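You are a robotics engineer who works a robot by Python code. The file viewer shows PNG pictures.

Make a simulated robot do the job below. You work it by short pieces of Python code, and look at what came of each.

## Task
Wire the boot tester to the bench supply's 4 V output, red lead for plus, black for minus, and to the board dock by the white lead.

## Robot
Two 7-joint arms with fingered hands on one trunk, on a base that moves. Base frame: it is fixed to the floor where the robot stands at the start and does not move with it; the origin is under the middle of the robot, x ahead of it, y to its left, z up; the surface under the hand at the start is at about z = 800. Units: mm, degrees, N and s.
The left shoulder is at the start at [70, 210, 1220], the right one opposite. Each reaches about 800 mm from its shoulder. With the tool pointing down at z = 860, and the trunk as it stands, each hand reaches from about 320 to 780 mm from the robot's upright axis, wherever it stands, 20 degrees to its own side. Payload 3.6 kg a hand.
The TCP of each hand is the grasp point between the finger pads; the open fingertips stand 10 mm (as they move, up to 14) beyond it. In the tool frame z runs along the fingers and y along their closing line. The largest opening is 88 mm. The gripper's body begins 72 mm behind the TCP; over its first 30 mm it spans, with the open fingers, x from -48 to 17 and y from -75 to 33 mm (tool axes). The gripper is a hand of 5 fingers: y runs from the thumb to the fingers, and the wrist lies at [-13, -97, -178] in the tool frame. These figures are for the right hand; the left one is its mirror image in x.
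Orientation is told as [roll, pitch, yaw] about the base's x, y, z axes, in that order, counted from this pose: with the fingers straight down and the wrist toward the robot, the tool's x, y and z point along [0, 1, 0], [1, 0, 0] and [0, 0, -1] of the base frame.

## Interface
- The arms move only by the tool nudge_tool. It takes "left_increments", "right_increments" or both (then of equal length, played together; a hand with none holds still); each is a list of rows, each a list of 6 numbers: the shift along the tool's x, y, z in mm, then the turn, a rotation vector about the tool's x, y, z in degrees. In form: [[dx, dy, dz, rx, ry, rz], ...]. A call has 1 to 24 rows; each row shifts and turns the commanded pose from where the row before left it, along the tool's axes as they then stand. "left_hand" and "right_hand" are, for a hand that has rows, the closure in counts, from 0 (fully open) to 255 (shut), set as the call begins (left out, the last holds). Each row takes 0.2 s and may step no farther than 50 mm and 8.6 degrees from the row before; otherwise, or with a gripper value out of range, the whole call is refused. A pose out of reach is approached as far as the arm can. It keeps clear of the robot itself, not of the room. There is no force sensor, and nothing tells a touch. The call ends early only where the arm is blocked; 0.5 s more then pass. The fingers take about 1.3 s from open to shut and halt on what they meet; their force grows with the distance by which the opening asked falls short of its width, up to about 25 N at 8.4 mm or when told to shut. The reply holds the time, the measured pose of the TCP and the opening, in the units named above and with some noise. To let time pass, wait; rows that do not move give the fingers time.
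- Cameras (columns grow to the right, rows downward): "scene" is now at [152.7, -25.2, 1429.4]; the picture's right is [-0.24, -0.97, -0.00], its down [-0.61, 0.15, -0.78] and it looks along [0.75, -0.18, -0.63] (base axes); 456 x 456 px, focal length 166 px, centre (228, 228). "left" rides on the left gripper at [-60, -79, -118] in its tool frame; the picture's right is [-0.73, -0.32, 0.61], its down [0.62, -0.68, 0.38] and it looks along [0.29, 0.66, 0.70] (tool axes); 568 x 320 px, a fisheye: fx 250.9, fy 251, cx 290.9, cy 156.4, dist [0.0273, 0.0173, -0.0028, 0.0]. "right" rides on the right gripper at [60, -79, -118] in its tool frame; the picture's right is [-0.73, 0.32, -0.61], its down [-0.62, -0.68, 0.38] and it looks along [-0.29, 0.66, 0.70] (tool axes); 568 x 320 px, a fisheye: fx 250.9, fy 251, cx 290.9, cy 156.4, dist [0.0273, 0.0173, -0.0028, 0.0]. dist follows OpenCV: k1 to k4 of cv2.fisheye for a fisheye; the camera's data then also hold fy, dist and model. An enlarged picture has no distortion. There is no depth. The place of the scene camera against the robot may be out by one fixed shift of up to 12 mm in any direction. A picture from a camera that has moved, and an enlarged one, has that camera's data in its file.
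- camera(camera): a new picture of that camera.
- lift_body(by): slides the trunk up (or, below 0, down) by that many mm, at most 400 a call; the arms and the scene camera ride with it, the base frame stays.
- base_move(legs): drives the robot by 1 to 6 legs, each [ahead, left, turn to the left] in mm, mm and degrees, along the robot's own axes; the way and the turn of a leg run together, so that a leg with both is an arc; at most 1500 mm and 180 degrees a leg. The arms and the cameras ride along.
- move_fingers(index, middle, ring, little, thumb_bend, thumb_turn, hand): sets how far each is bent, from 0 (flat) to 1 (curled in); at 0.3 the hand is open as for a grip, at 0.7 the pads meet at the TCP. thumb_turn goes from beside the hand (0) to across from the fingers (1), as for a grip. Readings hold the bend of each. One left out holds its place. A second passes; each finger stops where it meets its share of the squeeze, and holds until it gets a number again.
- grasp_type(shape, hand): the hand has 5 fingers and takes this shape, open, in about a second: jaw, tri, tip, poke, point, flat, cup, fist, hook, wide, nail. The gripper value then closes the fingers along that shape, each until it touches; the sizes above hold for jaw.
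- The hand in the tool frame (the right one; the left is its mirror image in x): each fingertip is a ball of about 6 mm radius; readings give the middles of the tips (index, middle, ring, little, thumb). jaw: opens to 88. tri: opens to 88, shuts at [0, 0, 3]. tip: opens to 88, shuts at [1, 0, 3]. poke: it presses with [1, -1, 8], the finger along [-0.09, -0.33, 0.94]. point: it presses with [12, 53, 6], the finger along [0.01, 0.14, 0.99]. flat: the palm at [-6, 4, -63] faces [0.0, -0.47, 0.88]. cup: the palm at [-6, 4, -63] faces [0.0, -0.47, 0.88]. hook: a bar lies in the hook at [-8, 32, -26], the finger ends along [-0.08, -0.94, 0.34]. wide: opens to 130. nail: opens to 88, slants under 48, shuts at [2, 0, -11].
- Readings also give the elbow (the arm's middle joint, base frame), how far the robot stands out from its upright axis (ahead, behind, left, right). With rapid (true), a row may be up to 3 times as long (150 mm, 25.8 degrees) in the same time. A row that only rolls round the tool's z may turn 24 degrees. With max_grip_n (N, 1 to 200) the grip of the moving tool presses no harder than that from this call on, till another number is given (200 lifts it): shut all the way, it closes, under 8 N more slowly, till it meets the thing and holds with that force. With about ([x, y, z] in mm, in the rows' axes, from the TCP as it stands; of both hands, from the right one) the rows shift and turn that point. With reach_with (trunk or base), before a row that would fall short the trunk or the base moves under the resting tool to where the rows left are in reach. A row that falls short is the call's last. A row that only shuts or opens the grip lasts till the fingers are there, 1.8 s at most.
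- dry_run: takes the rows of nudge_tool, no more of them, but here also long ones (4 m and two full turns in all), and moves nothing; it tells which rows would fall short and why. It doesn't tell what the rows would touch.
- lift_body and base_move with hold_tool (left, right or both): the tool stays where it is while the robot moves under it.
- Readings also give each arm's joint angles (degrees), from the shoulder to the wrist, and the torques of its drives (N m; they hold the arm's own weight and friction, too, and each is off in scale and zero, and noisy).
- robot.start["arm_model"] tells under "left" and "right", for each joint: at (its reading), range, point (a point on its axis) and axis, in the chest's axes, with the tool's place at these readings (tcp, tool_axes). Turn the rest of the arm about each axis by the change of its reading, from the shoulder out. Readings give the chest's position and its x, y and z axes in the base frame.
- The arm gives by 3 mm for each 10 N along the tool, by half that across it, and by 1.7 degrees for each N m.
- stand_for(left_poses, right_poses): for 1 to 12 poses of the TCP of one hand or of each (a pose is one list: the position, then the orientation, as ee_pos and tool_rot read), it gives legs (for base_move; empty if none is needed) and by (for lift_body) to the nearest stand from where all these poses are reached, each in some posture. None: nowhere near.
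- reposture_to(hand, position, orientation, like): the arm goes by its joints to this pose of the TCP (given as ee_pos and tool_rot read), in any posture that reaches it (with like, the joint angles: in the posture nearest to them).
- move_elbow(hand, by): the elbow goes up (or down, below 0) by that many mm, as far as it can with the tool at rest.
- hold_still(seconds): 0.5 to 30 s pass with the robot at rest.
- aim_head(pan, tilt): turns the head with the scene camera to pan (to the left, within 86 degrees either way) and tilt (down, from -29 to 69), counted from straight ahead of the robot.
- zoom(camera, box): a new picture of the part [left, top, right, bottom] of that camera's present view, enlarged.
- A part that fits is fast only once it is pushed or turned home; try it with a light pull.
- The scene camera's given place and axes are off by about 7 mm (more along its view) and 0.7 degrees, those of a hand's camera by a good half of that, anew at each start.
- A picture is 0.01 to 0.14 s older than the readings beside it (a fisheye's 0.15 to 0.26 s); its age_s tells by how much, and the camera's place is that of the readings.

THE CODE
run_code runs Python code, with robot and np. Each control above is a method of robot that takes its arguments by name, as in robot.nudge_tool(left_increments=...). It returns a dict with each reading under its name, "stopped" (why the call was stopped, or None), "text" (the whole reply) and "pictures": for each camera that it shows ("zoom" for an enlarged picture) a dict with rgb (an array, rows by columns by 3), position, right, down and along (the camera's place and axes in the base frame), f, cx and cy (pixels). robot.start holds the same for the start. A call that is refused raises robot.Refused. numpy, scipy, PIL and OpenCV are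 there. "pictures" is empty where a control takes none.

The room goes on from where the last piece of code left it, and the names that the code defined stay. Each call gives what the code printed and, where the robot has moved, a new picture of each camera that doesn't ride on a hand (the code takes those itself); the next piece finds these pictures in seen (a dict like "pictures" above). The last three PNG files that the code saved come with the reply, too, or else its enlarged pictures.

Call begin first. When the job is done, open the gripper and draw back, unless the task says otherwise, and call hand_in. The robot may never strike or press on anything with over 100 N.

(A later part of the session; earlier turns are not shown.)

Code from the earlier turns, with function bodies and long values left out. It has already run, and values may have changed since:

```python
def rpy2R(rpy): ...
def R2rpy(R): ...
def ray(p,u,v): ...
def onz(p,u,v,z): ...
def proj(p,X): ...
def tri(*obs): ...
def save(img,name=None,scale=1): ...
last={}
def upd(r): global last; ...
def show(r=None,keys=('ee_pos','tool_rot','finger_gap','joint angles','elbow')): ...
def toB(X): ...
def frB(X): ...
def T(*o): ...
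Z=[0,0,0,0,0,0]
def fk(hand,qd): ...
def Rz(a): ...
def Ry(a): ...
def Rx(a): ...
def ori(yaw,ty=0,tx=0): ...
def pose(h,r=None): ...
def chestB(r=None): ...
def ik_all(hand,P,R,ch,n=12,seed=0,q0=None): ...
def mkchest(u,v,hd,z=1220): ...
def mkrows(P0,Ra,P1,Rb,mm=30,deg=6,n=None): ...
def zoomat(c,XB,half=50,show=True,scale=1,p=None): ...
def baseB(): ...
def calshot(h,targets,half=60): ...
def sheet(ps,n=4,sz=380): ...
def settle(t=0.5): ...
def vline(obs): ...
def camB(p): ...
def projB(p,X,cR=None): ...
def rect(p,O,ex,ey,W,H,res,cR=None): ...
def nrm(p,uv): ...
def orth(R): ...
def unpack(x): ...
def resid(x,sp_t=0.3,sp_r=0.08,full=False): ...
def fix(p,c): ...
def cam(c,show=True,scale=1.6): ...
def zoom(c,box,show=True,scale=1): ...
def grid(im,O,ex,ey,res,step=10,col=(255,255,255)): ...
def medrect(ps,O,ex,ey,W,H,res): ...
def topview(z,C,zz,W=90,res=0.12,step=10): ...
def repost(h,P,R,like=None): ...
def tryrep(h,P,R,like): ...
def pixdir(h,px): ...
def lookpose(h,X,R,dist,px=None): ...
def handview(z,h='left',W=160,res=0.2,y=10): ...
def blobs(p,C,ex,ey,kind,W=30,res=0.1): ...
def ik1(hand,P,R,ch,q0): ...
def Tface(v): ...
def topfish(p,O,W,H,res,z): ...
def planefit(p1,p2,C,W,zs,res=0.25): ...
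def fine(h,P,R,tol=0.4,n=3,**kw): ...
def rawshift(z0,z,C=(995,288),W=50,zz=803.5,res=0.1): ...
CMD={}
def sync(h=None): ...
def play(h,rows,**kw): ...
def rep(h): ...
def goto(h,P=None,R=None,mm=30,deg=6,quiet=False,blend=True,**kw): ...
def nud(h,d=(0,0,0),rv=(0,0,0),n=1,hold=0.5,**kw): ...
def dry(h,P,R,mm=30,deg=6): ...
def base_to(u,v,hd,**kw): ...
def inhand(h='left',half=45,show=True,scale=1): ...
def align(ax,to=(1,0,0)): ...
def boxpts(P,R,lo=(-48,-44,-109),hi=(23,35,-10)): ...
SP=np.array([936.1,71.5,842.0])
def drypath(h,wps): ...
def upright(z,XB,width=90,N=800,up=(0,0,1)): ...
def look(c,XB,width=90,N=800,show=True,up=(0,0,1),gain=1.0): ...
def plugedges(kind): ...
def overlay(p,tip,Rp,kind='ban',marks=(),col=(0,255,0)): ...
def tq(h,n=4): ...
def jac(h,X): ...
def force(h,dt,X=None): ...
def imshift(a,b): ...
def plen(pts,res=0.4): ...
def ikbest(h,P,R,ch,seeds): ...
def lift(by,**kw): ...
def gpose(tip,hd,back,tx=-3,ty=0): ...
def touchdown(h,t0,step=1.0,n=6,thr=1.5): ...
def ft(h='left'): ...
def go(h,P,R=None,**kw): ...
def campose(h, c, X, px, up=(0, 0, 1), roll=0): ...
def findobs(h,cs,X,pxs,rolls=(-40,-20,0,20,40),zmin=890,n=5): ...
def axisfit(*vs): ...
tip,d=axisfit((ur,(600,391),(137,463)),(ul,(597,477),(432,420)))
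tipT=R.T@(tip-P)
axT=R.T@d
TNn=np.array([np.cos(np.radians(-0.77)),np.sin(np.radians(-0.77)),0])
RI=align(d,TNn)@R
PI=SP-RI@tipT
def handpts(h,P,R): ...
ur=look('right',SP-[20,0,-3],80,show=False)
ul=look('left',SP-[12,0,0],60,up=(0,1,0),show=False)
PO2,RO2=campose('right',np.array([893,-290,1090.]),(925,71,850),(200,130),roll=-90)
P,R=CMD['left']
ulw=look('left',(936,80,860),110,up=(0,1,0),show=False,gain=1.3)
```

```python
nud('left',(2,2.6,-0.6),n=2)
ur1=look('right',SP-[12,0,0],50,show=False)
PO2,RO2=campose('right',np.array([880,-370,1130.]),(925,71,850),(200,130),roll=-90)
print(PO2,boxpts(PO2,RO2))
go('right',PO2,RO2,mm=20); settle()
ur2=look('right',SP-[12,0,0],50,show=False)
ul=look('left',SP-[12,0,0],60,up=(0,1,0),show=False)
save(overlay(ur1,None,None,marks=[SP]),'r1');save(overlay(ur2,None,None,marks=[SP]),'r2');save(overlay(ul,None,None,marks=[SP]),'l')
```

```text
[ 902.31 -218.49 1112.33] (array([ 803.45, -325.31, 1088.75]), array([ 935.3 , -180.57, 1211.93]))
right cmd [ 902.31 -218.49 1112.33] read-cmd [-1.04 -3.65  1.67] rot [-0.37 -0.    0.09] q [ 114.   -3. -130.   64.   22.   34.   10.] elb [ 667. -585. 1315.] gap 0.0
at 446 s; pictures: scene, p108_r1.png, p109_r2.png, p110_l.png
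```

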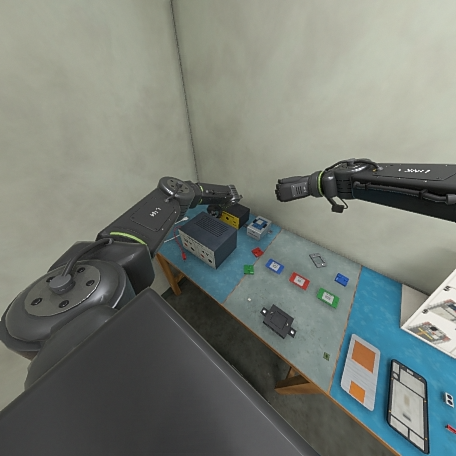

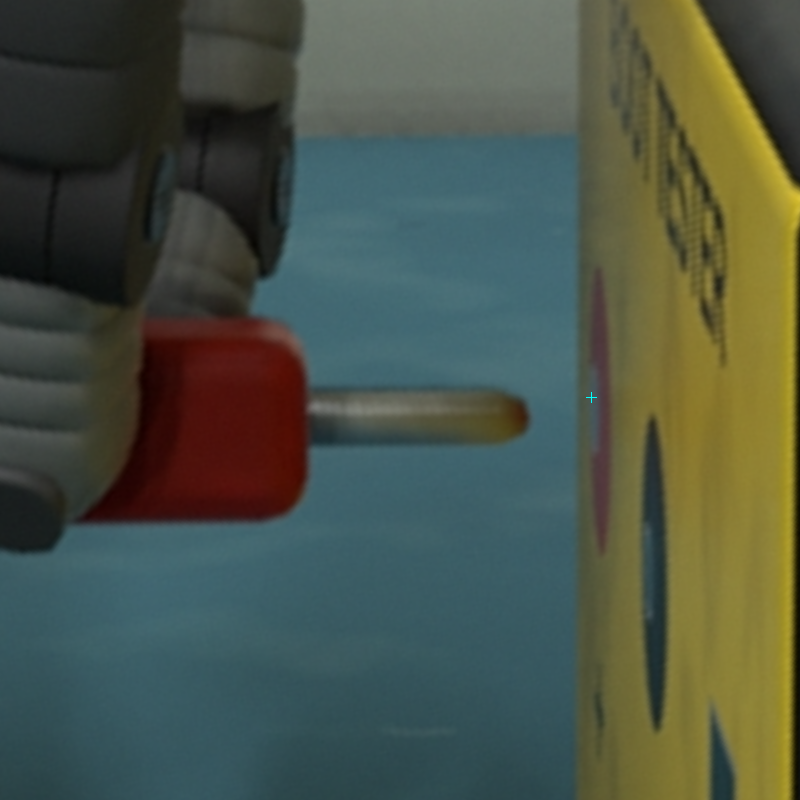

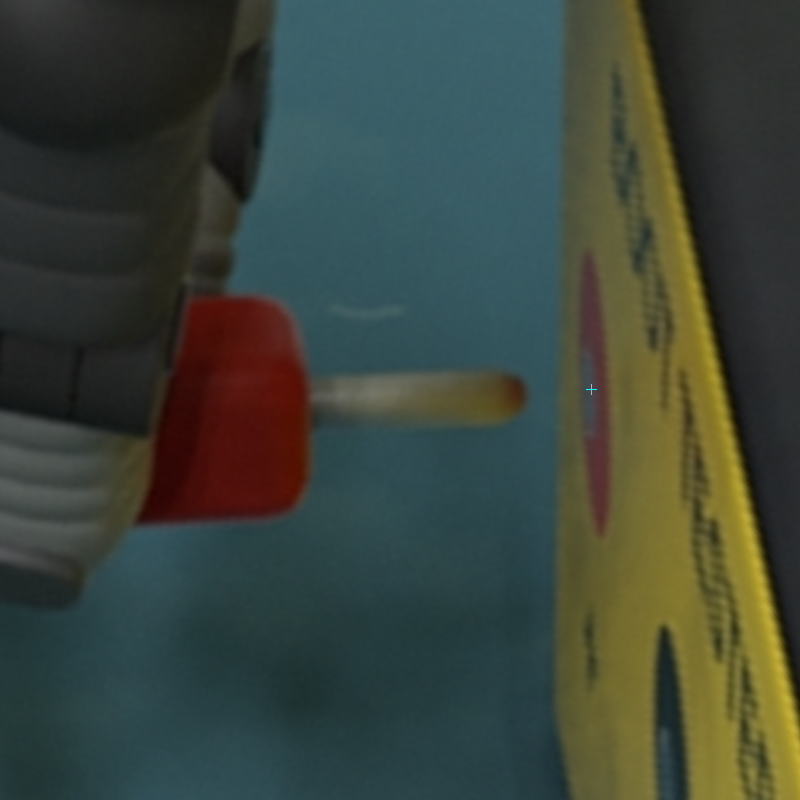

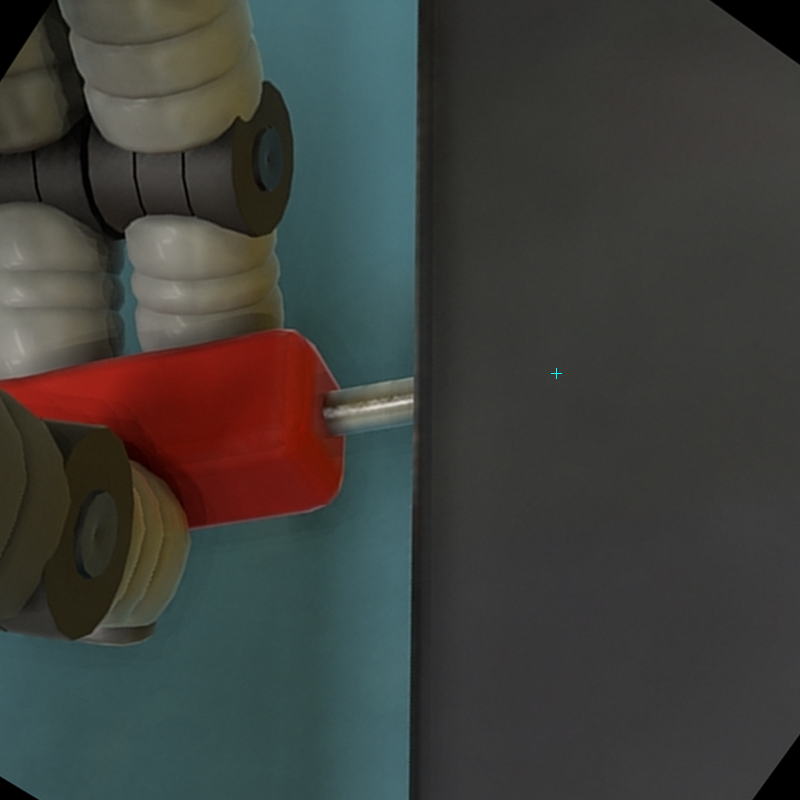

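```python
def push(h,dirn,steps,t0,obs=None,fmax=14):
    ims=[]
    for s_ in steps:
        nud(h,np.array(dirn)*s_,n=max(1,int(abs(s_)//1.5)),hold=0); t1=tq(h,2); F=force(h,t1-t0)
        print('cmd',CMD[h][0],'read-cmd',pose(h)[0]-CMD[h][0],'F',F,ft(h))
        if obs: ims.append(obs()['rgb'])
        if np.linalg.norm(F)>fmax: break
    return ims
def strip(ims,n=3,sz=460,name='strip'): 
    save(sheet([{'rgb':i} for i in ims],n,sz),name)
nud('left',(1,0,0.3)); t0=tq('left',3)
obs=lambda: look('right',SP-[16,0,0],70,show=False)
ims=push('left',TNn,[2,2,2,3,3,2],t0,obs,fmax=10); strip(ims)
```

```text
cmd [905.62  74.76 847.54] read-cmd [-0.28 -0.82 -1.74] F [0.03 0.03 0.39] ([[-6.6, 9.8, 3.0], [7.3, 9.5, 3.6], [0.4, -8.7, 2.2]], 8.0)
cmd [907.62  74.73 847.54] read-cmd [-0.44  0.86 -0.84] F [ 0.24 -0.1   1.21] ([[-6.6, 9.8, 3.0], [7.3, 9.5, 3.6], [-0.2, -9.1, 1.7]], 8.0)
cmd [909.62  74.7  847.54] read-cmd [-1.19 -0.46  0.66] F [1.26 0.86 0.56] ([[-6.6, 9.8, 3.0], [8.8, 9.3, 2.4], [1.1, -8.9, 2.7]], 7.8)
cmd [912.62  74.66 847.54] read-cmd [-0.49 -0.32 -1.44] F [3.62 1.03 0.11] ([[-6.6, 9.8, 3.0], [8.8, 9.3, 2.4], [1.1, -8.9, 2.7]], 7.8)
cmd [915.62  74.62 847.54] read-cmd [-0.62  0.05 -1.84] F [5.12 1.08 0.64] ([[-6.8, 8.7, 3.5], [7.9, 9.0, 3.3], [1.2, -10.3, 1.7]], 7.8)
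cmd [917.62  74.59 847.54] read-cmd [-1.84  0.26 -1.44] F [7.74 1.7  0.7 ] ([[-6.9, 9.6, 1.6], [9.4, 9.8, 3.4], [1.2, -10.3, 1.7]], 7.7)
at 459 s; pictures: scene, p111_strip.png
```

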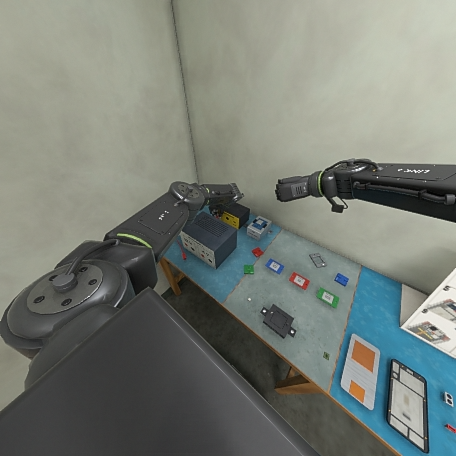

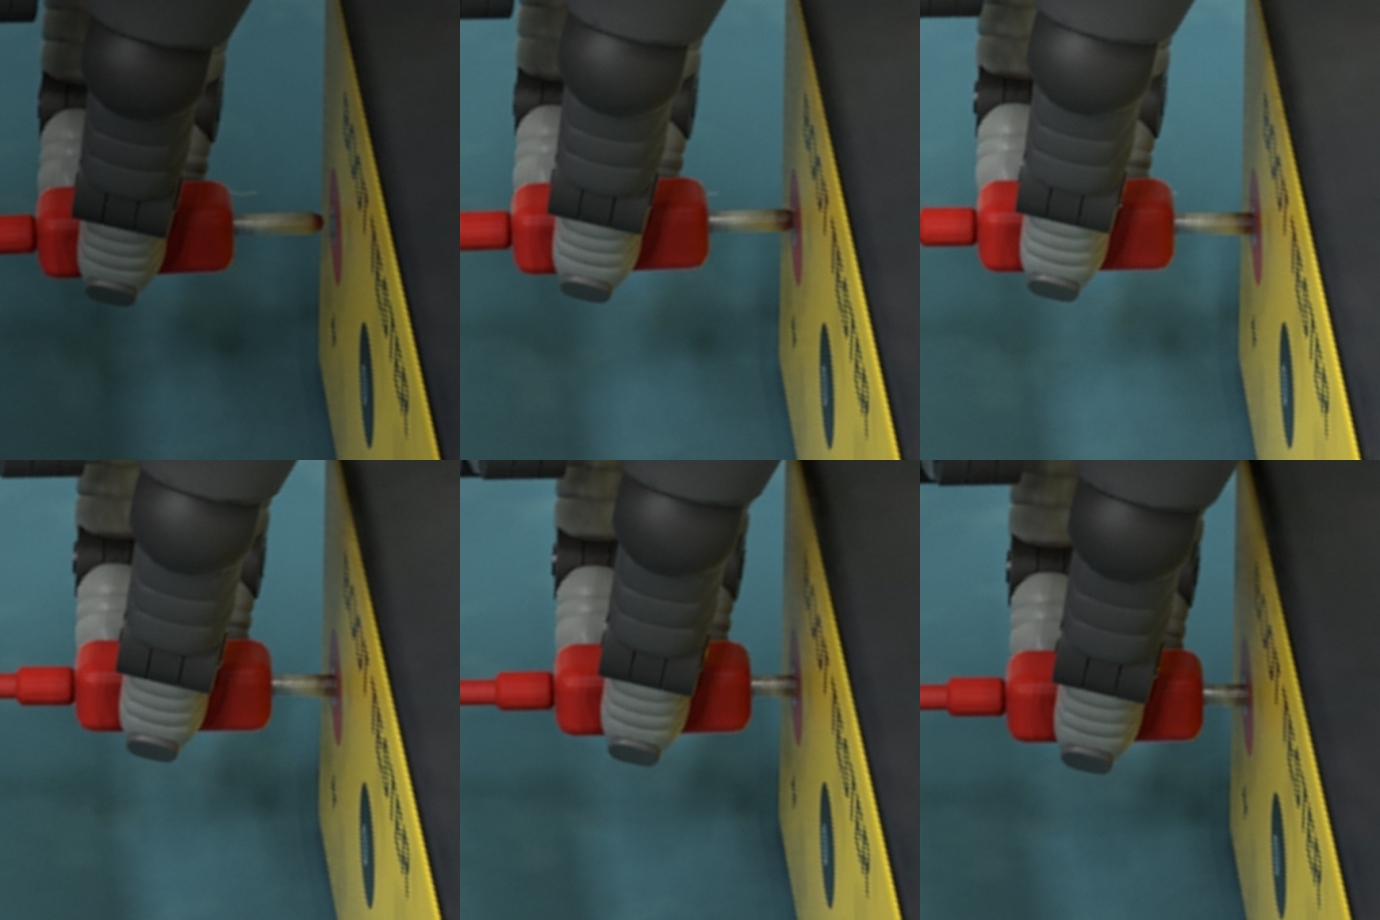

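```python
ims=push('left',TNn,[2,2,2,2,1.5,1.5],t0,obs,fmax=17); strip(ims)
```

```text
cmd [919.62  74.57 847.54] read-cmd [-3.17 -0.64 -1.44] F [10.83  1.62  0.93] ([[-6.9, 9.6, 1.6], [9.4, 9.8, 3.4], [0.7, -9.7, 2.2]], 7.7)
cmd [921.62  74.54 847.54] read-cmd [-4.86 -0.29 -0.64] F [13.77  2.66  0.2 ] ([[-6.9, 9.6, 1.6], [9.4, 9.8, 3.4], [2.6, -9.8, 2.5]], 7.6)
cmd [923.62  74.51 847.54] read-cmd [-4.45 -0.42 -1.54] F [15.73  1.9   1.49] ([[-6.0, 7.2, 2.5], [9.0, 8.5, 3.1], [1.5, -11.1, 3.5]], 7.7)
cmd [925.62  74.49 847.54] read-cmd [-3.33 -0.19 -0.94] F [16.37  1.89  1.25] ([[-6.0, 7.2, 2.5], [9.0, 8.5, 3.1], [2.9, -11.4, 2.6]], 7.2)
cmd [927.12  74.47 847.54] read-cmd [-4.55 -0.07 -0.84] F [18.09  1.88  1.51] ([[-6.0, 7.2, 2.5], [9.0, 8.5, 3.1], [2.9, -11.4, 2.6]], 7.2)
at 467 s; pictures: scene, p112_strip.png
```

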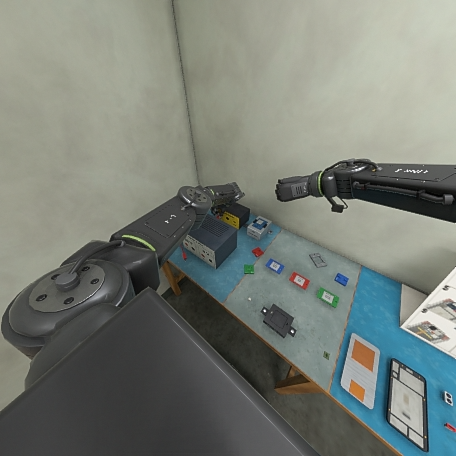

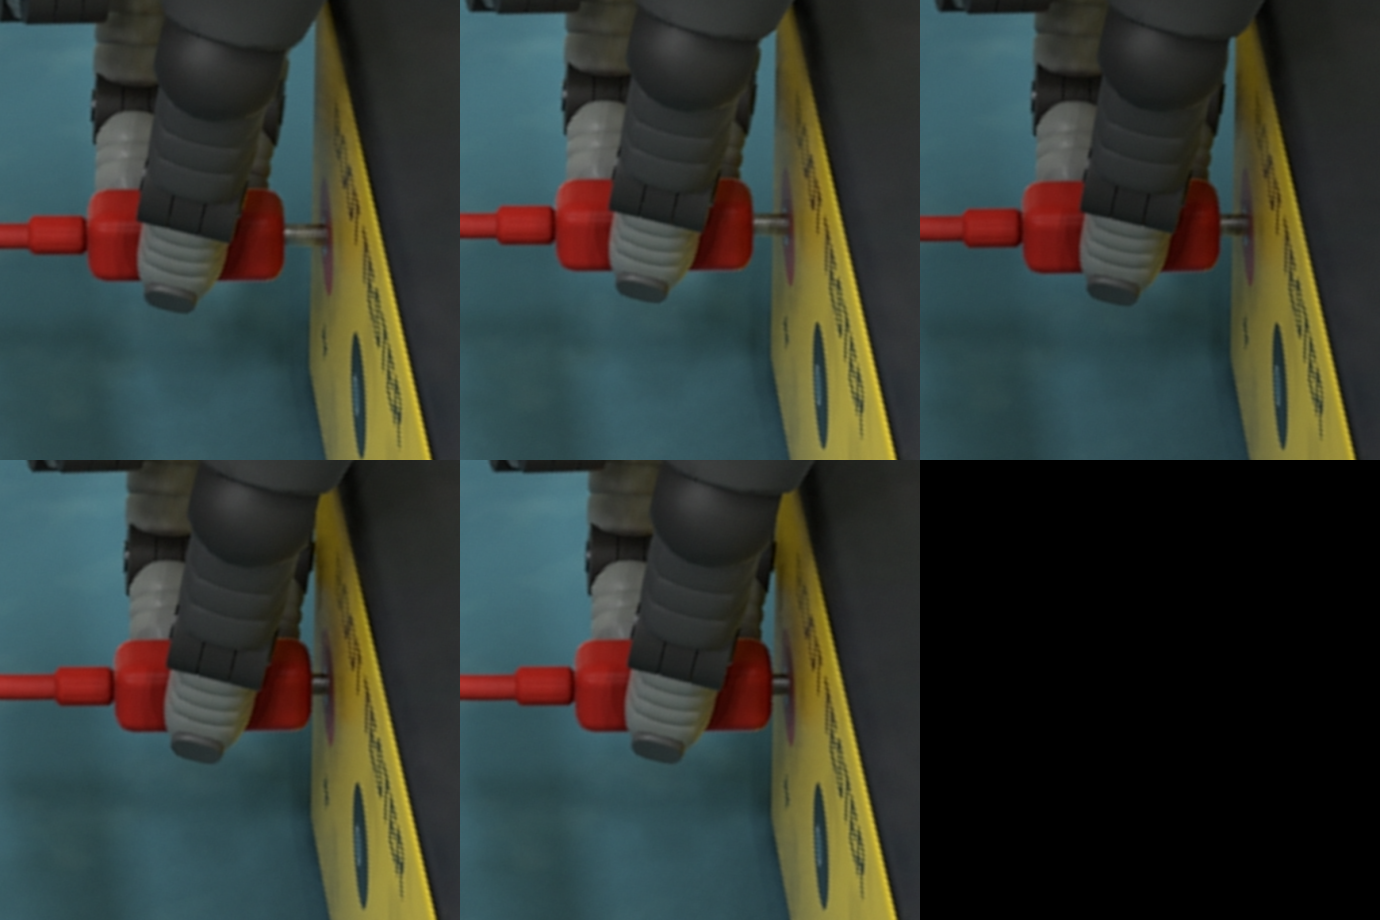

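```python
play('left',[Z]*2,left_hand=255,max_grip_n=25); settle(); print(ft())
ims=push('left',TNn,[1.5,1.5,1.5,1.5,1.5,1.5],t0,obs,fmax=26); strip(ims)
```

```text
([[-4.1, 8.2, 1.6], [7.1, 8.1, 2.4], [3.8, -11.2, 1.8]], 6.7)
cmd [928.62  74.45 847.54] read-cmd [-4.15  0.02 -0.34] F [18.5   1.45  1.74] ([[-4.1, 8.2, 1.6], [7.1, 8.1, 2.4], [4.7, -10.9, 1.6]], 6.7)
cmd [930.12  74.43 847.54] read-cmd [-5.    0.29 -1.54] F [20.87  3.28  1.49] ([[-4.1, 8.2, 1.6], [7.1, 8.1, 2.4], [4.7, -10.9, 1.6]], 6.3)
cmd [931.62  74.41 847.54] read-cmd [-5.64  0.31 -1.64] F [24.9   3.33  2.26] ([[-2.6, 7.2, 2.5], [6.7, 7.0, 2.2], [5.6, -13.0, 1.7]], 6.1)
cmd [933.11  74.39 847.54] read-cmd [-6.82  0.34 -1.64] F [25.31  3.02  2.01] ([[-2.6, 7.2, 2.5], [6.7, 7.0, 2.2], [5.6, -13.0, 1.7]], 6.1)
cmd [934.61  74.37 847.54] read-cmd [-8.97  0.65 -0.24] F [26.04  1.72  4.04] ([[-2.6, 7.2, 2.5], [6.7, 7.0, 2.2], [6.7, -11.7, 2.5]], 6.1)
at 476 s; pictures: scene, p113_strip.png
```

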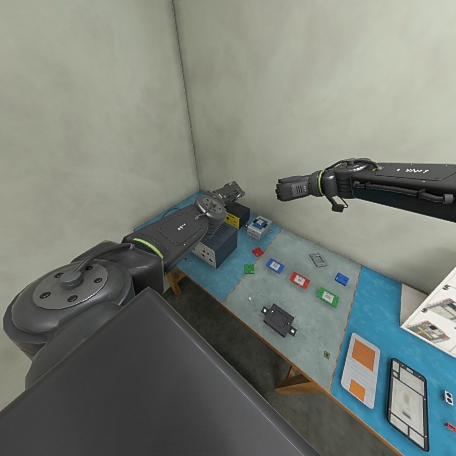

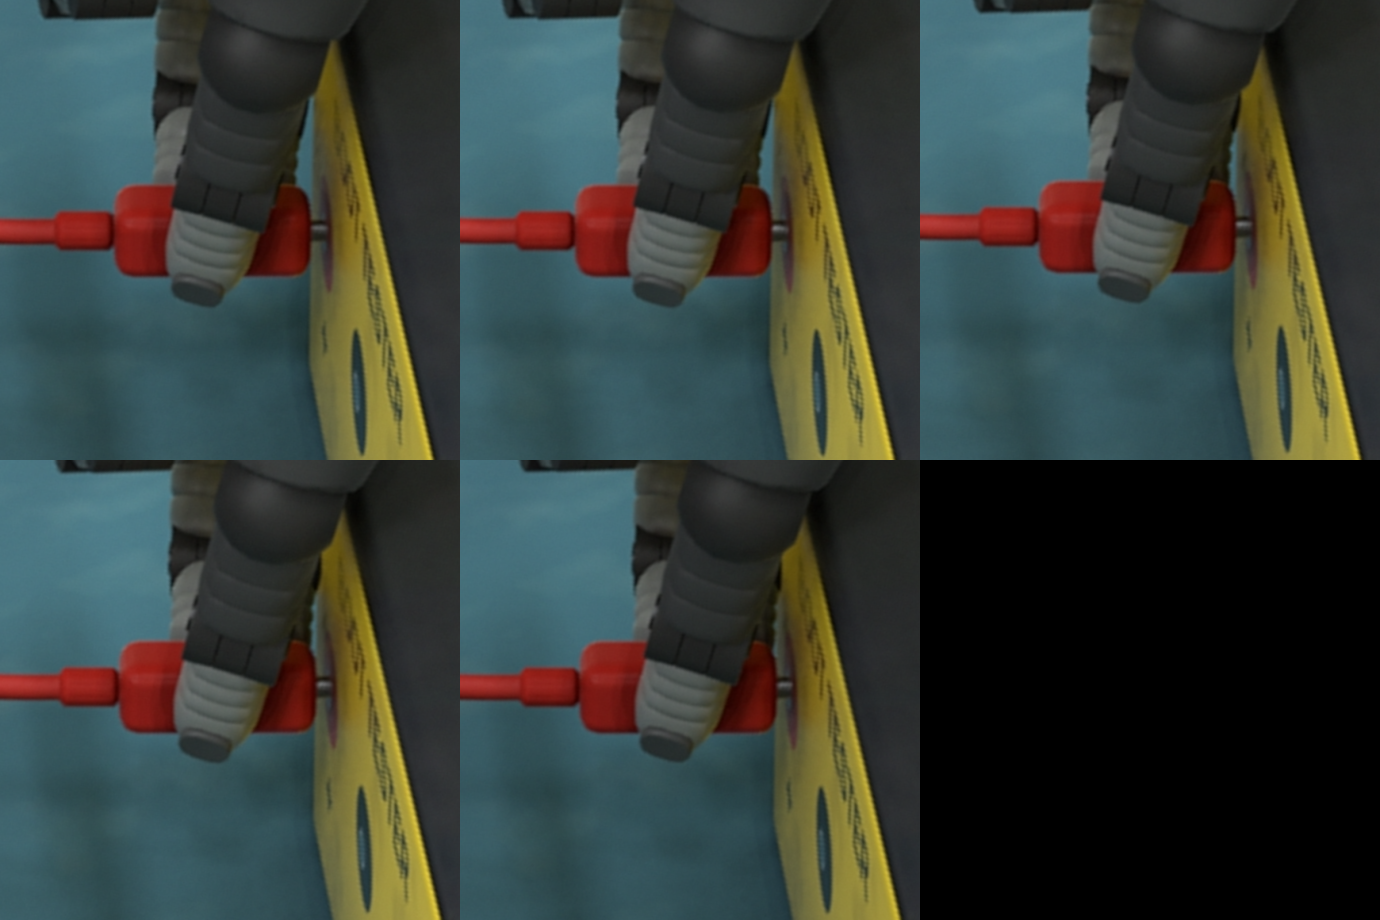

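```python
ims=push('left',-TNn,[4,3,3],t0,None,fmax=40)
play('left',[Z]*2,left_hand=190); settle(); print(ft(),force('left',tq('left',1)-t0))
PO3,RO3=campose('right',np.array([925,-300,930.]),(925,71,845),(200,130),roll=-110)
print(PO3,boxpts(PO3,RO3),dry('right',PO3,RO3))
ur2=look('right',SP-[16,0,0],50)
go('right',PO3,RO3,mm=20); settle()
ur=look('right',SP-[16,0,0],60)
ul=look('left',SP-[20,0,0],60,up=(0,1,0))
```

```text
cmd [930.62  74.42 847.54] read-cmd [-5.19  0.62 -0.34] F [19.23  0.63  2.21] ([[-2.6, 7.2, 2.5], [6.7, 7.0, 2.2], [5.7, -10.9, 2.5]], 6.2)
cmd [927.62  74.46 847.54] read-cmd [-2.41 -0.25 -0.34] F [10.23 -1.64  2.2 ] ([[-3.5, 6.9, 1.7], [6.7, 7.0, 2.2], [5.2, -11.6, 2.3]], 6.1)
cmd [924.62  74.5  847.54] read-cmd [ 0.14  0.61 -0.64] F [ 4.25 -0.95  1.48] ([[-3.5, 6.9, 1.7], [6.2, 6.9, 1.3], [5.2, -11.2, 2.2]], 6.2)
([[-7.4, 20.4, 3.7], [6.6, 17.3, 2.6], [0.0, -18.9, 2.6]], 26.6) [ 3.98 -0.48 -0.13]
[ 908.57 -150.19  962.42] (array([ 809.21, -268.47,  928.81]), array([ 944.68, -132.9 , 1021.88])) right hand would fall short: row 6 (row 6: the arm is stretched; short by 18.0 mm and 3.0 degrees; the last pose is in reach with the trunk moved by -50.0 mm; with reach_with the robot looks for a place from which the rows are in reach)
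SKIP [ 908.57 -150.19  962.42] right hand would fall short: row 6 (row 6: the arm is stretched; short by 18.0 mm and 3.0 degrees; the last pose is in reach with the trunk moved by -50.0 mm; with reach_with the robot looks for a place from which the rows are in reach)
at 485 s; pictures: scene, p114_uright.png, p115_uright.png, p116_uleft.png
```

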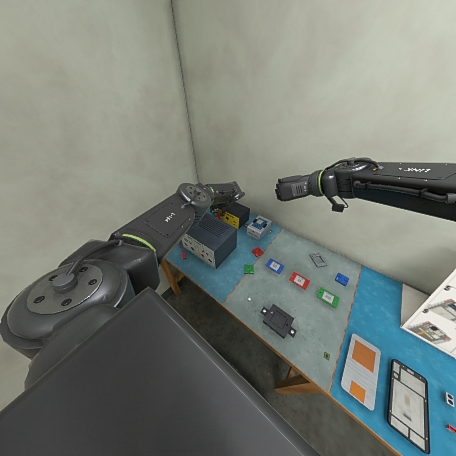

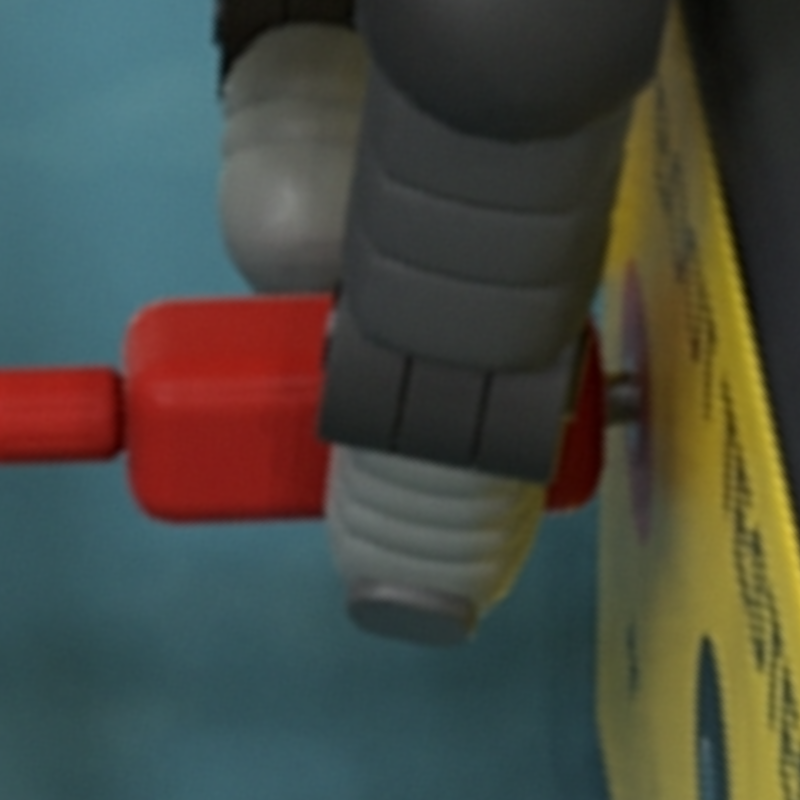

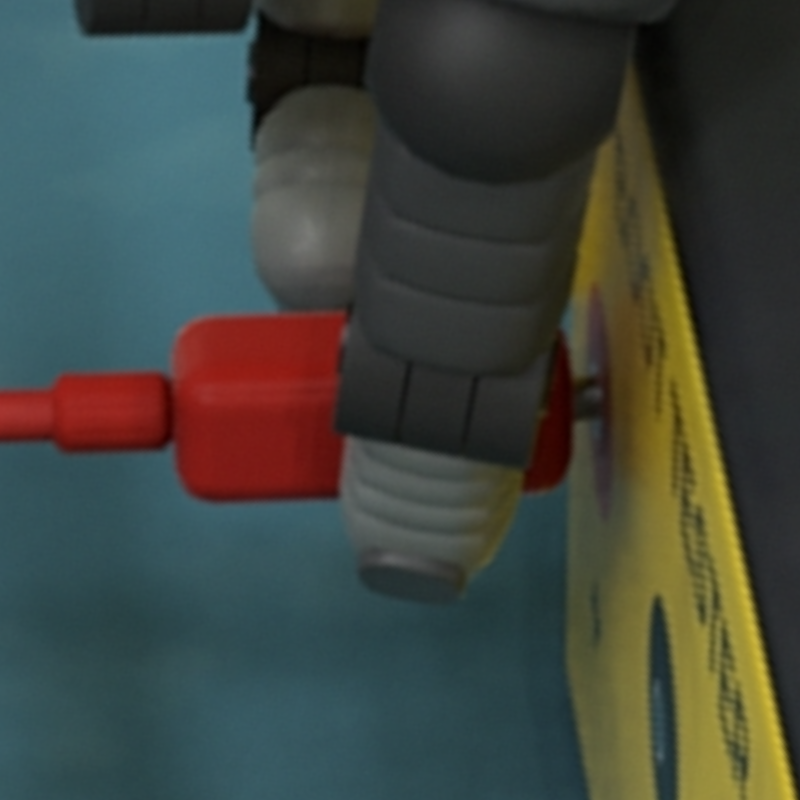

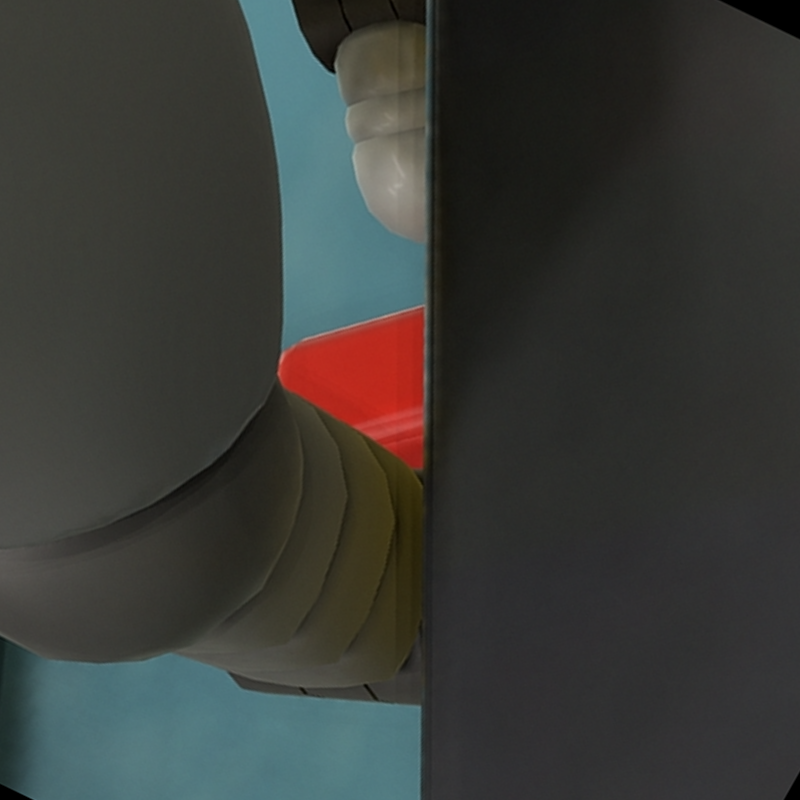

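```python
nud('left',(-12,0,0),n=4); print('F',force('left',tq('left',2)-t0))
RS=ori(89.2,-4,0)
go('left',(899,73,880),RS,mm=8)
upd(robot.grasp_type(shape='tip',hand='left')); settle(1)
play('left',[Z]*4,left_hand=190); settle(); print(ft())
go('left',(898,73,845),RS,mm=6,blend=False); settle()
ur=look('right',SP-[22,0,0],70)
ul=look('left',SP-[28,0,0],70,up=(0,1,0))
```

```text
F [-0.11 -0.13  0.79]
left cmd [899.  73. 880.] read-cmd [-0.74 -0.11  0.5 ] rot [-0.  -0.3  0.3] q [  88.   47. -119.   62.   65.  -72.  118.] elb [ 607.    1. 1188.] gap 24.8
([[-0.3, 16.7, 3.8], [6.9, -4.0, -38.9], [0.2, -18.5, 3.1]], 20.6)
left cmd [898.  73. 845.] read-cmd [ 0.33 -0.29 -1.7 ] rot [-0.2  0.   0.4] q [  83.   45. -118.   57.   64.  -68.  119.] elb [ 610.   -7. 1164.] gap 20.6
at 496 s; pictures: scene, p117_uright.png, p118_uleft.png
```

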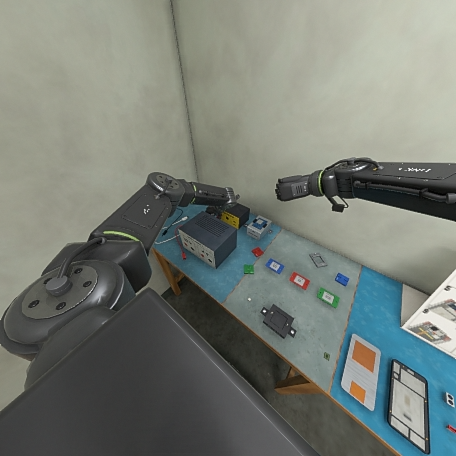

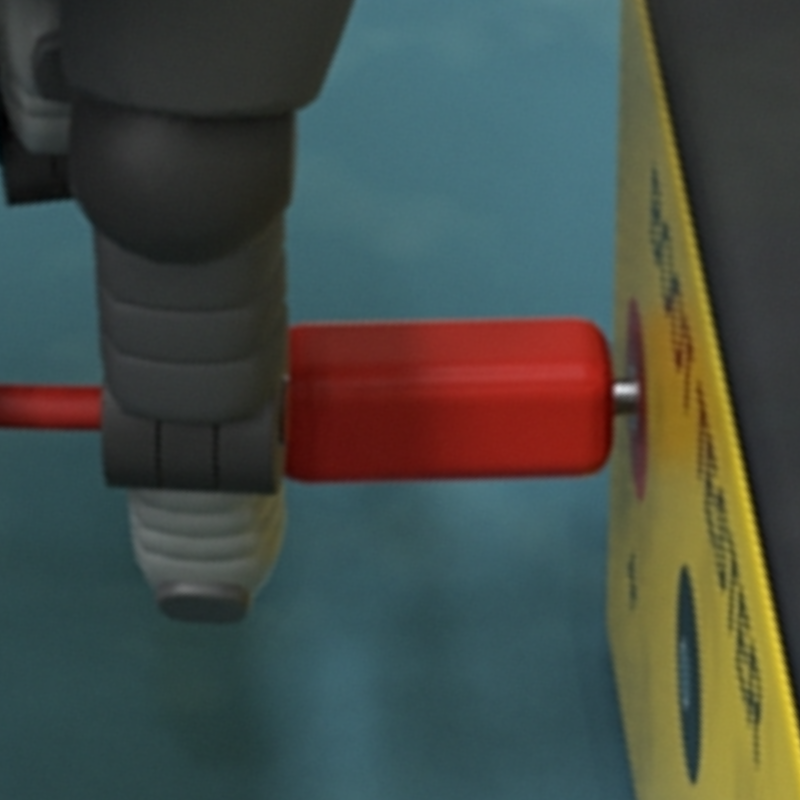

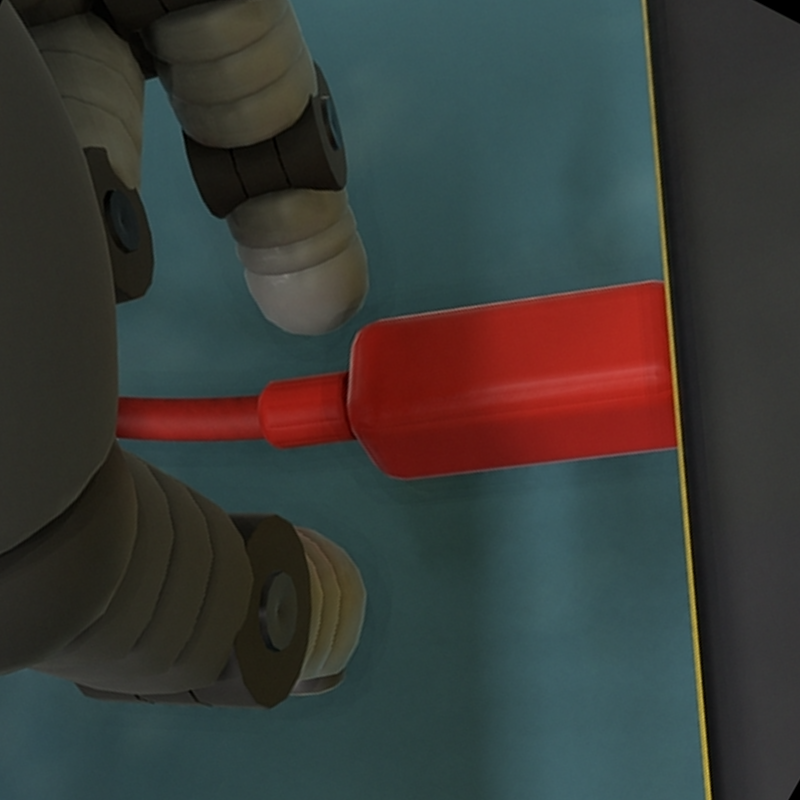

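```python
nud('left',(-0.5,1.6,1.8),n=2)
t0=tq('left',3)
play('left',[Z]*4,left_hand=236,max_grip_n=25); settle(); print(ft(),force('left',tq('left',2)-t0))
ul=look('left',SP-[28,0,0],70,up=(0,1,0))
obs=lambda: look('right',SP-[20,0,0],60,show=False)
ims=push('left',TNn,[2,2,2,2,2,2],t0,obs,fmax=22); strip(ims)
```

```text
([[-1.4, 5.8, 2.9], [6.8, -3.1, -46.5], [0.3, -7.5, 1.1]], 6.7) [-0.25  0.87 -2.39]
cmd [899.5   74.57 846.8 ] read-cmd [-0.04 -1.76  0.  ] F [ 2.12  0.29 -1.64] ([[-1.3, 5.8, 3.6], [7.0, -2.3, -40.2], [0.9, -9.1, 3.1]], 0.4)
cmd [901.5   74.55 846.8 ] read-cmd [-1.12  0.1  -0.4 ] F [ 5.07  0.51 -0.49] ([[-1.3, 5.8, 3.6], [7.0, -2.3, -40.2], [1.0, -8.2, 2.9]], 0.5)
cmd [903.5   74.52 846.8 ] read-cmd [-2.52  1.1  -0.5 ] F [ 8.81  1.04 -2.02] ([[-0.9, 7.1, 3.4], [7.0, -2.3, -40.2], [2.5, -8.4, 2.0]], 0.5)
cmd [905.5   74.49 846.8 ] read-cmd [-4.43 -0.55  1.5 ] F [10.81  0.79 -1.44] ([[-0.9, 7.1, 3.4], [7.0, -2.3, -40.2], [2.0, -8.0, 1.7]], 0.2)
cmd [907.5   74.47 846.8 ] read-cmd [-2.42  0.44  0.  ] F [10.01  0.19 -1.15] ([[-0.9, 7.1, 3.4], [7.0, -2.3, -40.2], [3.1, -8.9, 2.0]], 0.6)
cmd [909.5   74.44 846.8 ] read-cmd [-1.19 -0.46  0.7 ] F [ 5.36  0.44 -0.62] ([[-0.9, 7.1, 3.4], [7.0, -2.3, -40.2], [5.9, -8.8, 2.1]], 0.1)
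at 512 s; pictures: scene, p119_uleft.png, p120_strip.png
```

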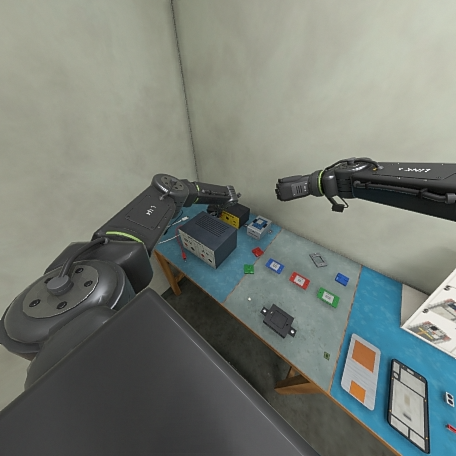

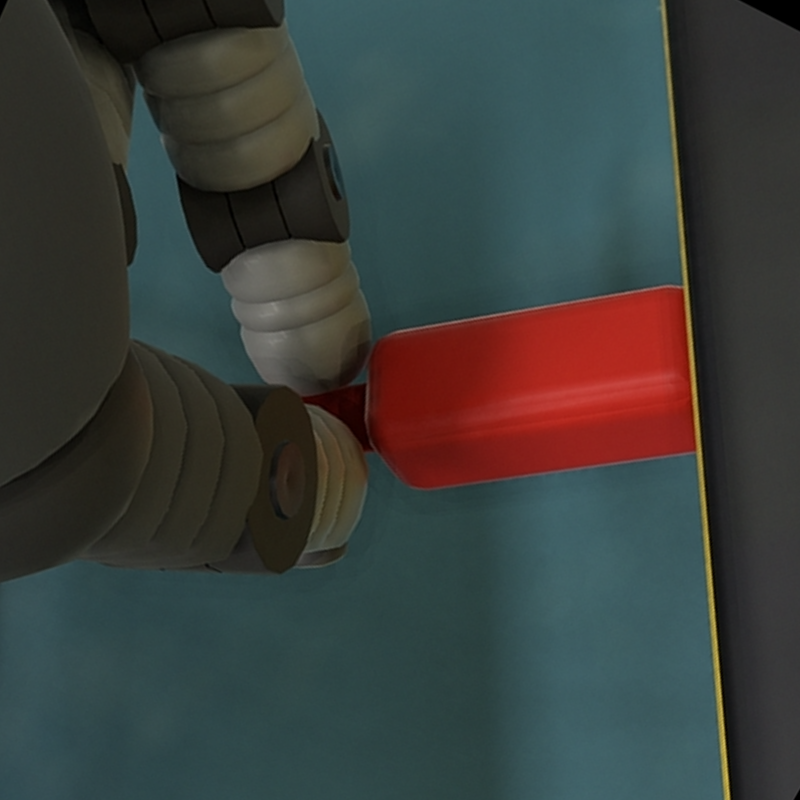

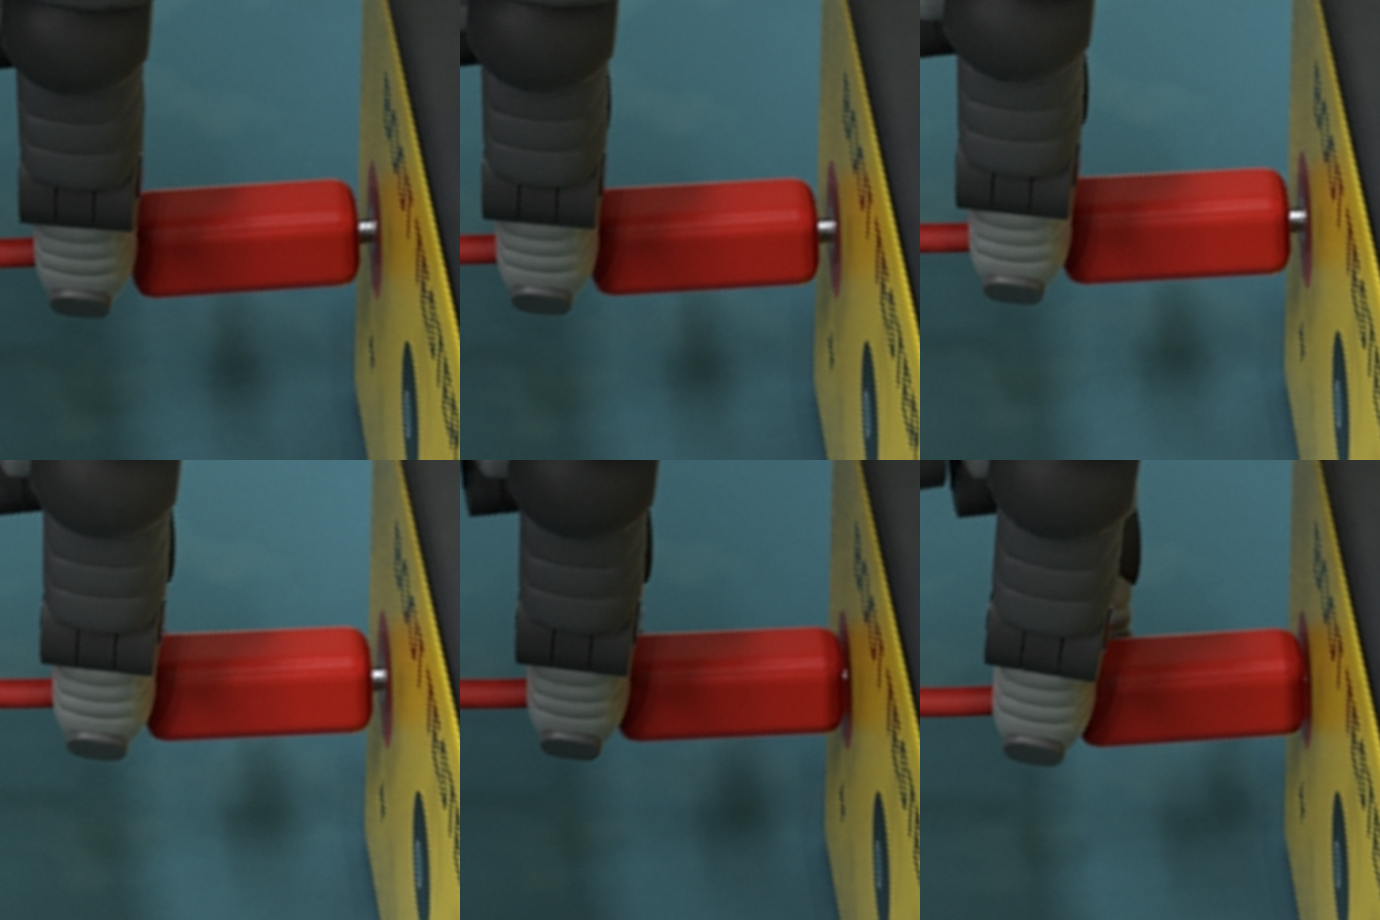

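```python
nud('left',(-2.5,0,0)); play('left',[Z]*3,left_hand=185); settle(); print(ft())
go('left',(912,74.3,846.5),RS,mm=3,blend=False); settle()
t0=tq('left',3)
a=look('right',SP-[12,0,0],40,show=False)
ul=look('left',SP-[25,0,0],70,up=(0,1,0))
play('left',[Z]*4,left_hand=255,max_grip_n=14); settle(); print(ft(),force('left',tq('left',2)-t0))
obs=lambda: look('right',SP-[12,0,0],40,show=False)
ims=push('left',TNn,[2,2,2],t0,obs,fmax=11)
ims+=push('left',-TNn,[3,2,1.5],t0,obs,fmax=30)
strip([a['rgb']]+ims,4,380)
```

```text
([[0.2, 17.9, 4.4], [6.7, -3.1, -39.3], [0.3, -19.2, 1.6]], 24.1)
left cmd [912.   74.3 846.5] read-cmd [ 1.55 -0.92 -1.2 ] rot [-0.1 -0.1  0. ] q [  82.   42. -117.   51.   66.  -68.  115.] elb [ 622.  -25. 1156.] gap 24.1
([[-1.5, 6.9, 3.0], [6.8, -3.0, -48.2], [-0.2, -11.0, 1.7]], 6.5) [-0.03 -0.58  0.7 ]
cmd [914.    74.27 846.5 ] read-cmd [ 0.55 -1.27 -0.2 ] F [ 3.49 -0.32  0.07] ([[-0.6, 7.5, 3.6], [6.8, -3.0, -48.2], [0.8, -10.4, 1.4]], 6.4)
cmd [916.    74.25 846.5 ] read-cmd [-2.46 -1.4  -0.2 ] F [ 6.66 -0.76  0.72] ([[-0.6, 7.5, 3.6], [6.6, -1.9, -48.1], [0.8, -10.4, 1.4]], 6.1)
cmd [918.    74.22 846.5 ] read-cmd [-3.96 -0.98 -0.5 ] F [9.48 0.32 0.91] ([[-0.6, 7.5, 3.6], [6.6, -1.9, -48.1], [0.8, -10.4, 1.4]], 6.2)
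cmd [915.    74.26 846.5 ] read-cmd [-1.17  0.4  -0.6 ] F [ 4.5  -0.13 -0.55] ([[-1.2, 6.9, 3.2], [6.6, -1.9, -48.1], [-0.2, -12.1, 2.4]], 6.3)
cmd [913.    74.29 846.5 ] read-cmd [-0.32 -0.27 -1.  ] F [2.67 0.28 0.2 ] ([[-1.2, 6.9, 3.2], [6.6, -1.9, -48.1], [-0.2, -12.1, 2.4]], 6.3)
cmd [911.5   74.31 846.5 ] read-cmd [ 0.54 -1.17 -0.9 ] F [-0.71 -1.1   0.7 ] ([[-1.2, 6.9, 3.2], [6.6, -1.9, -48.1], [-1.8, -11.1, 1.8]], 6.4)
at 531 s; pictures: scene, p121_uleft.png, p122_strip.png
```

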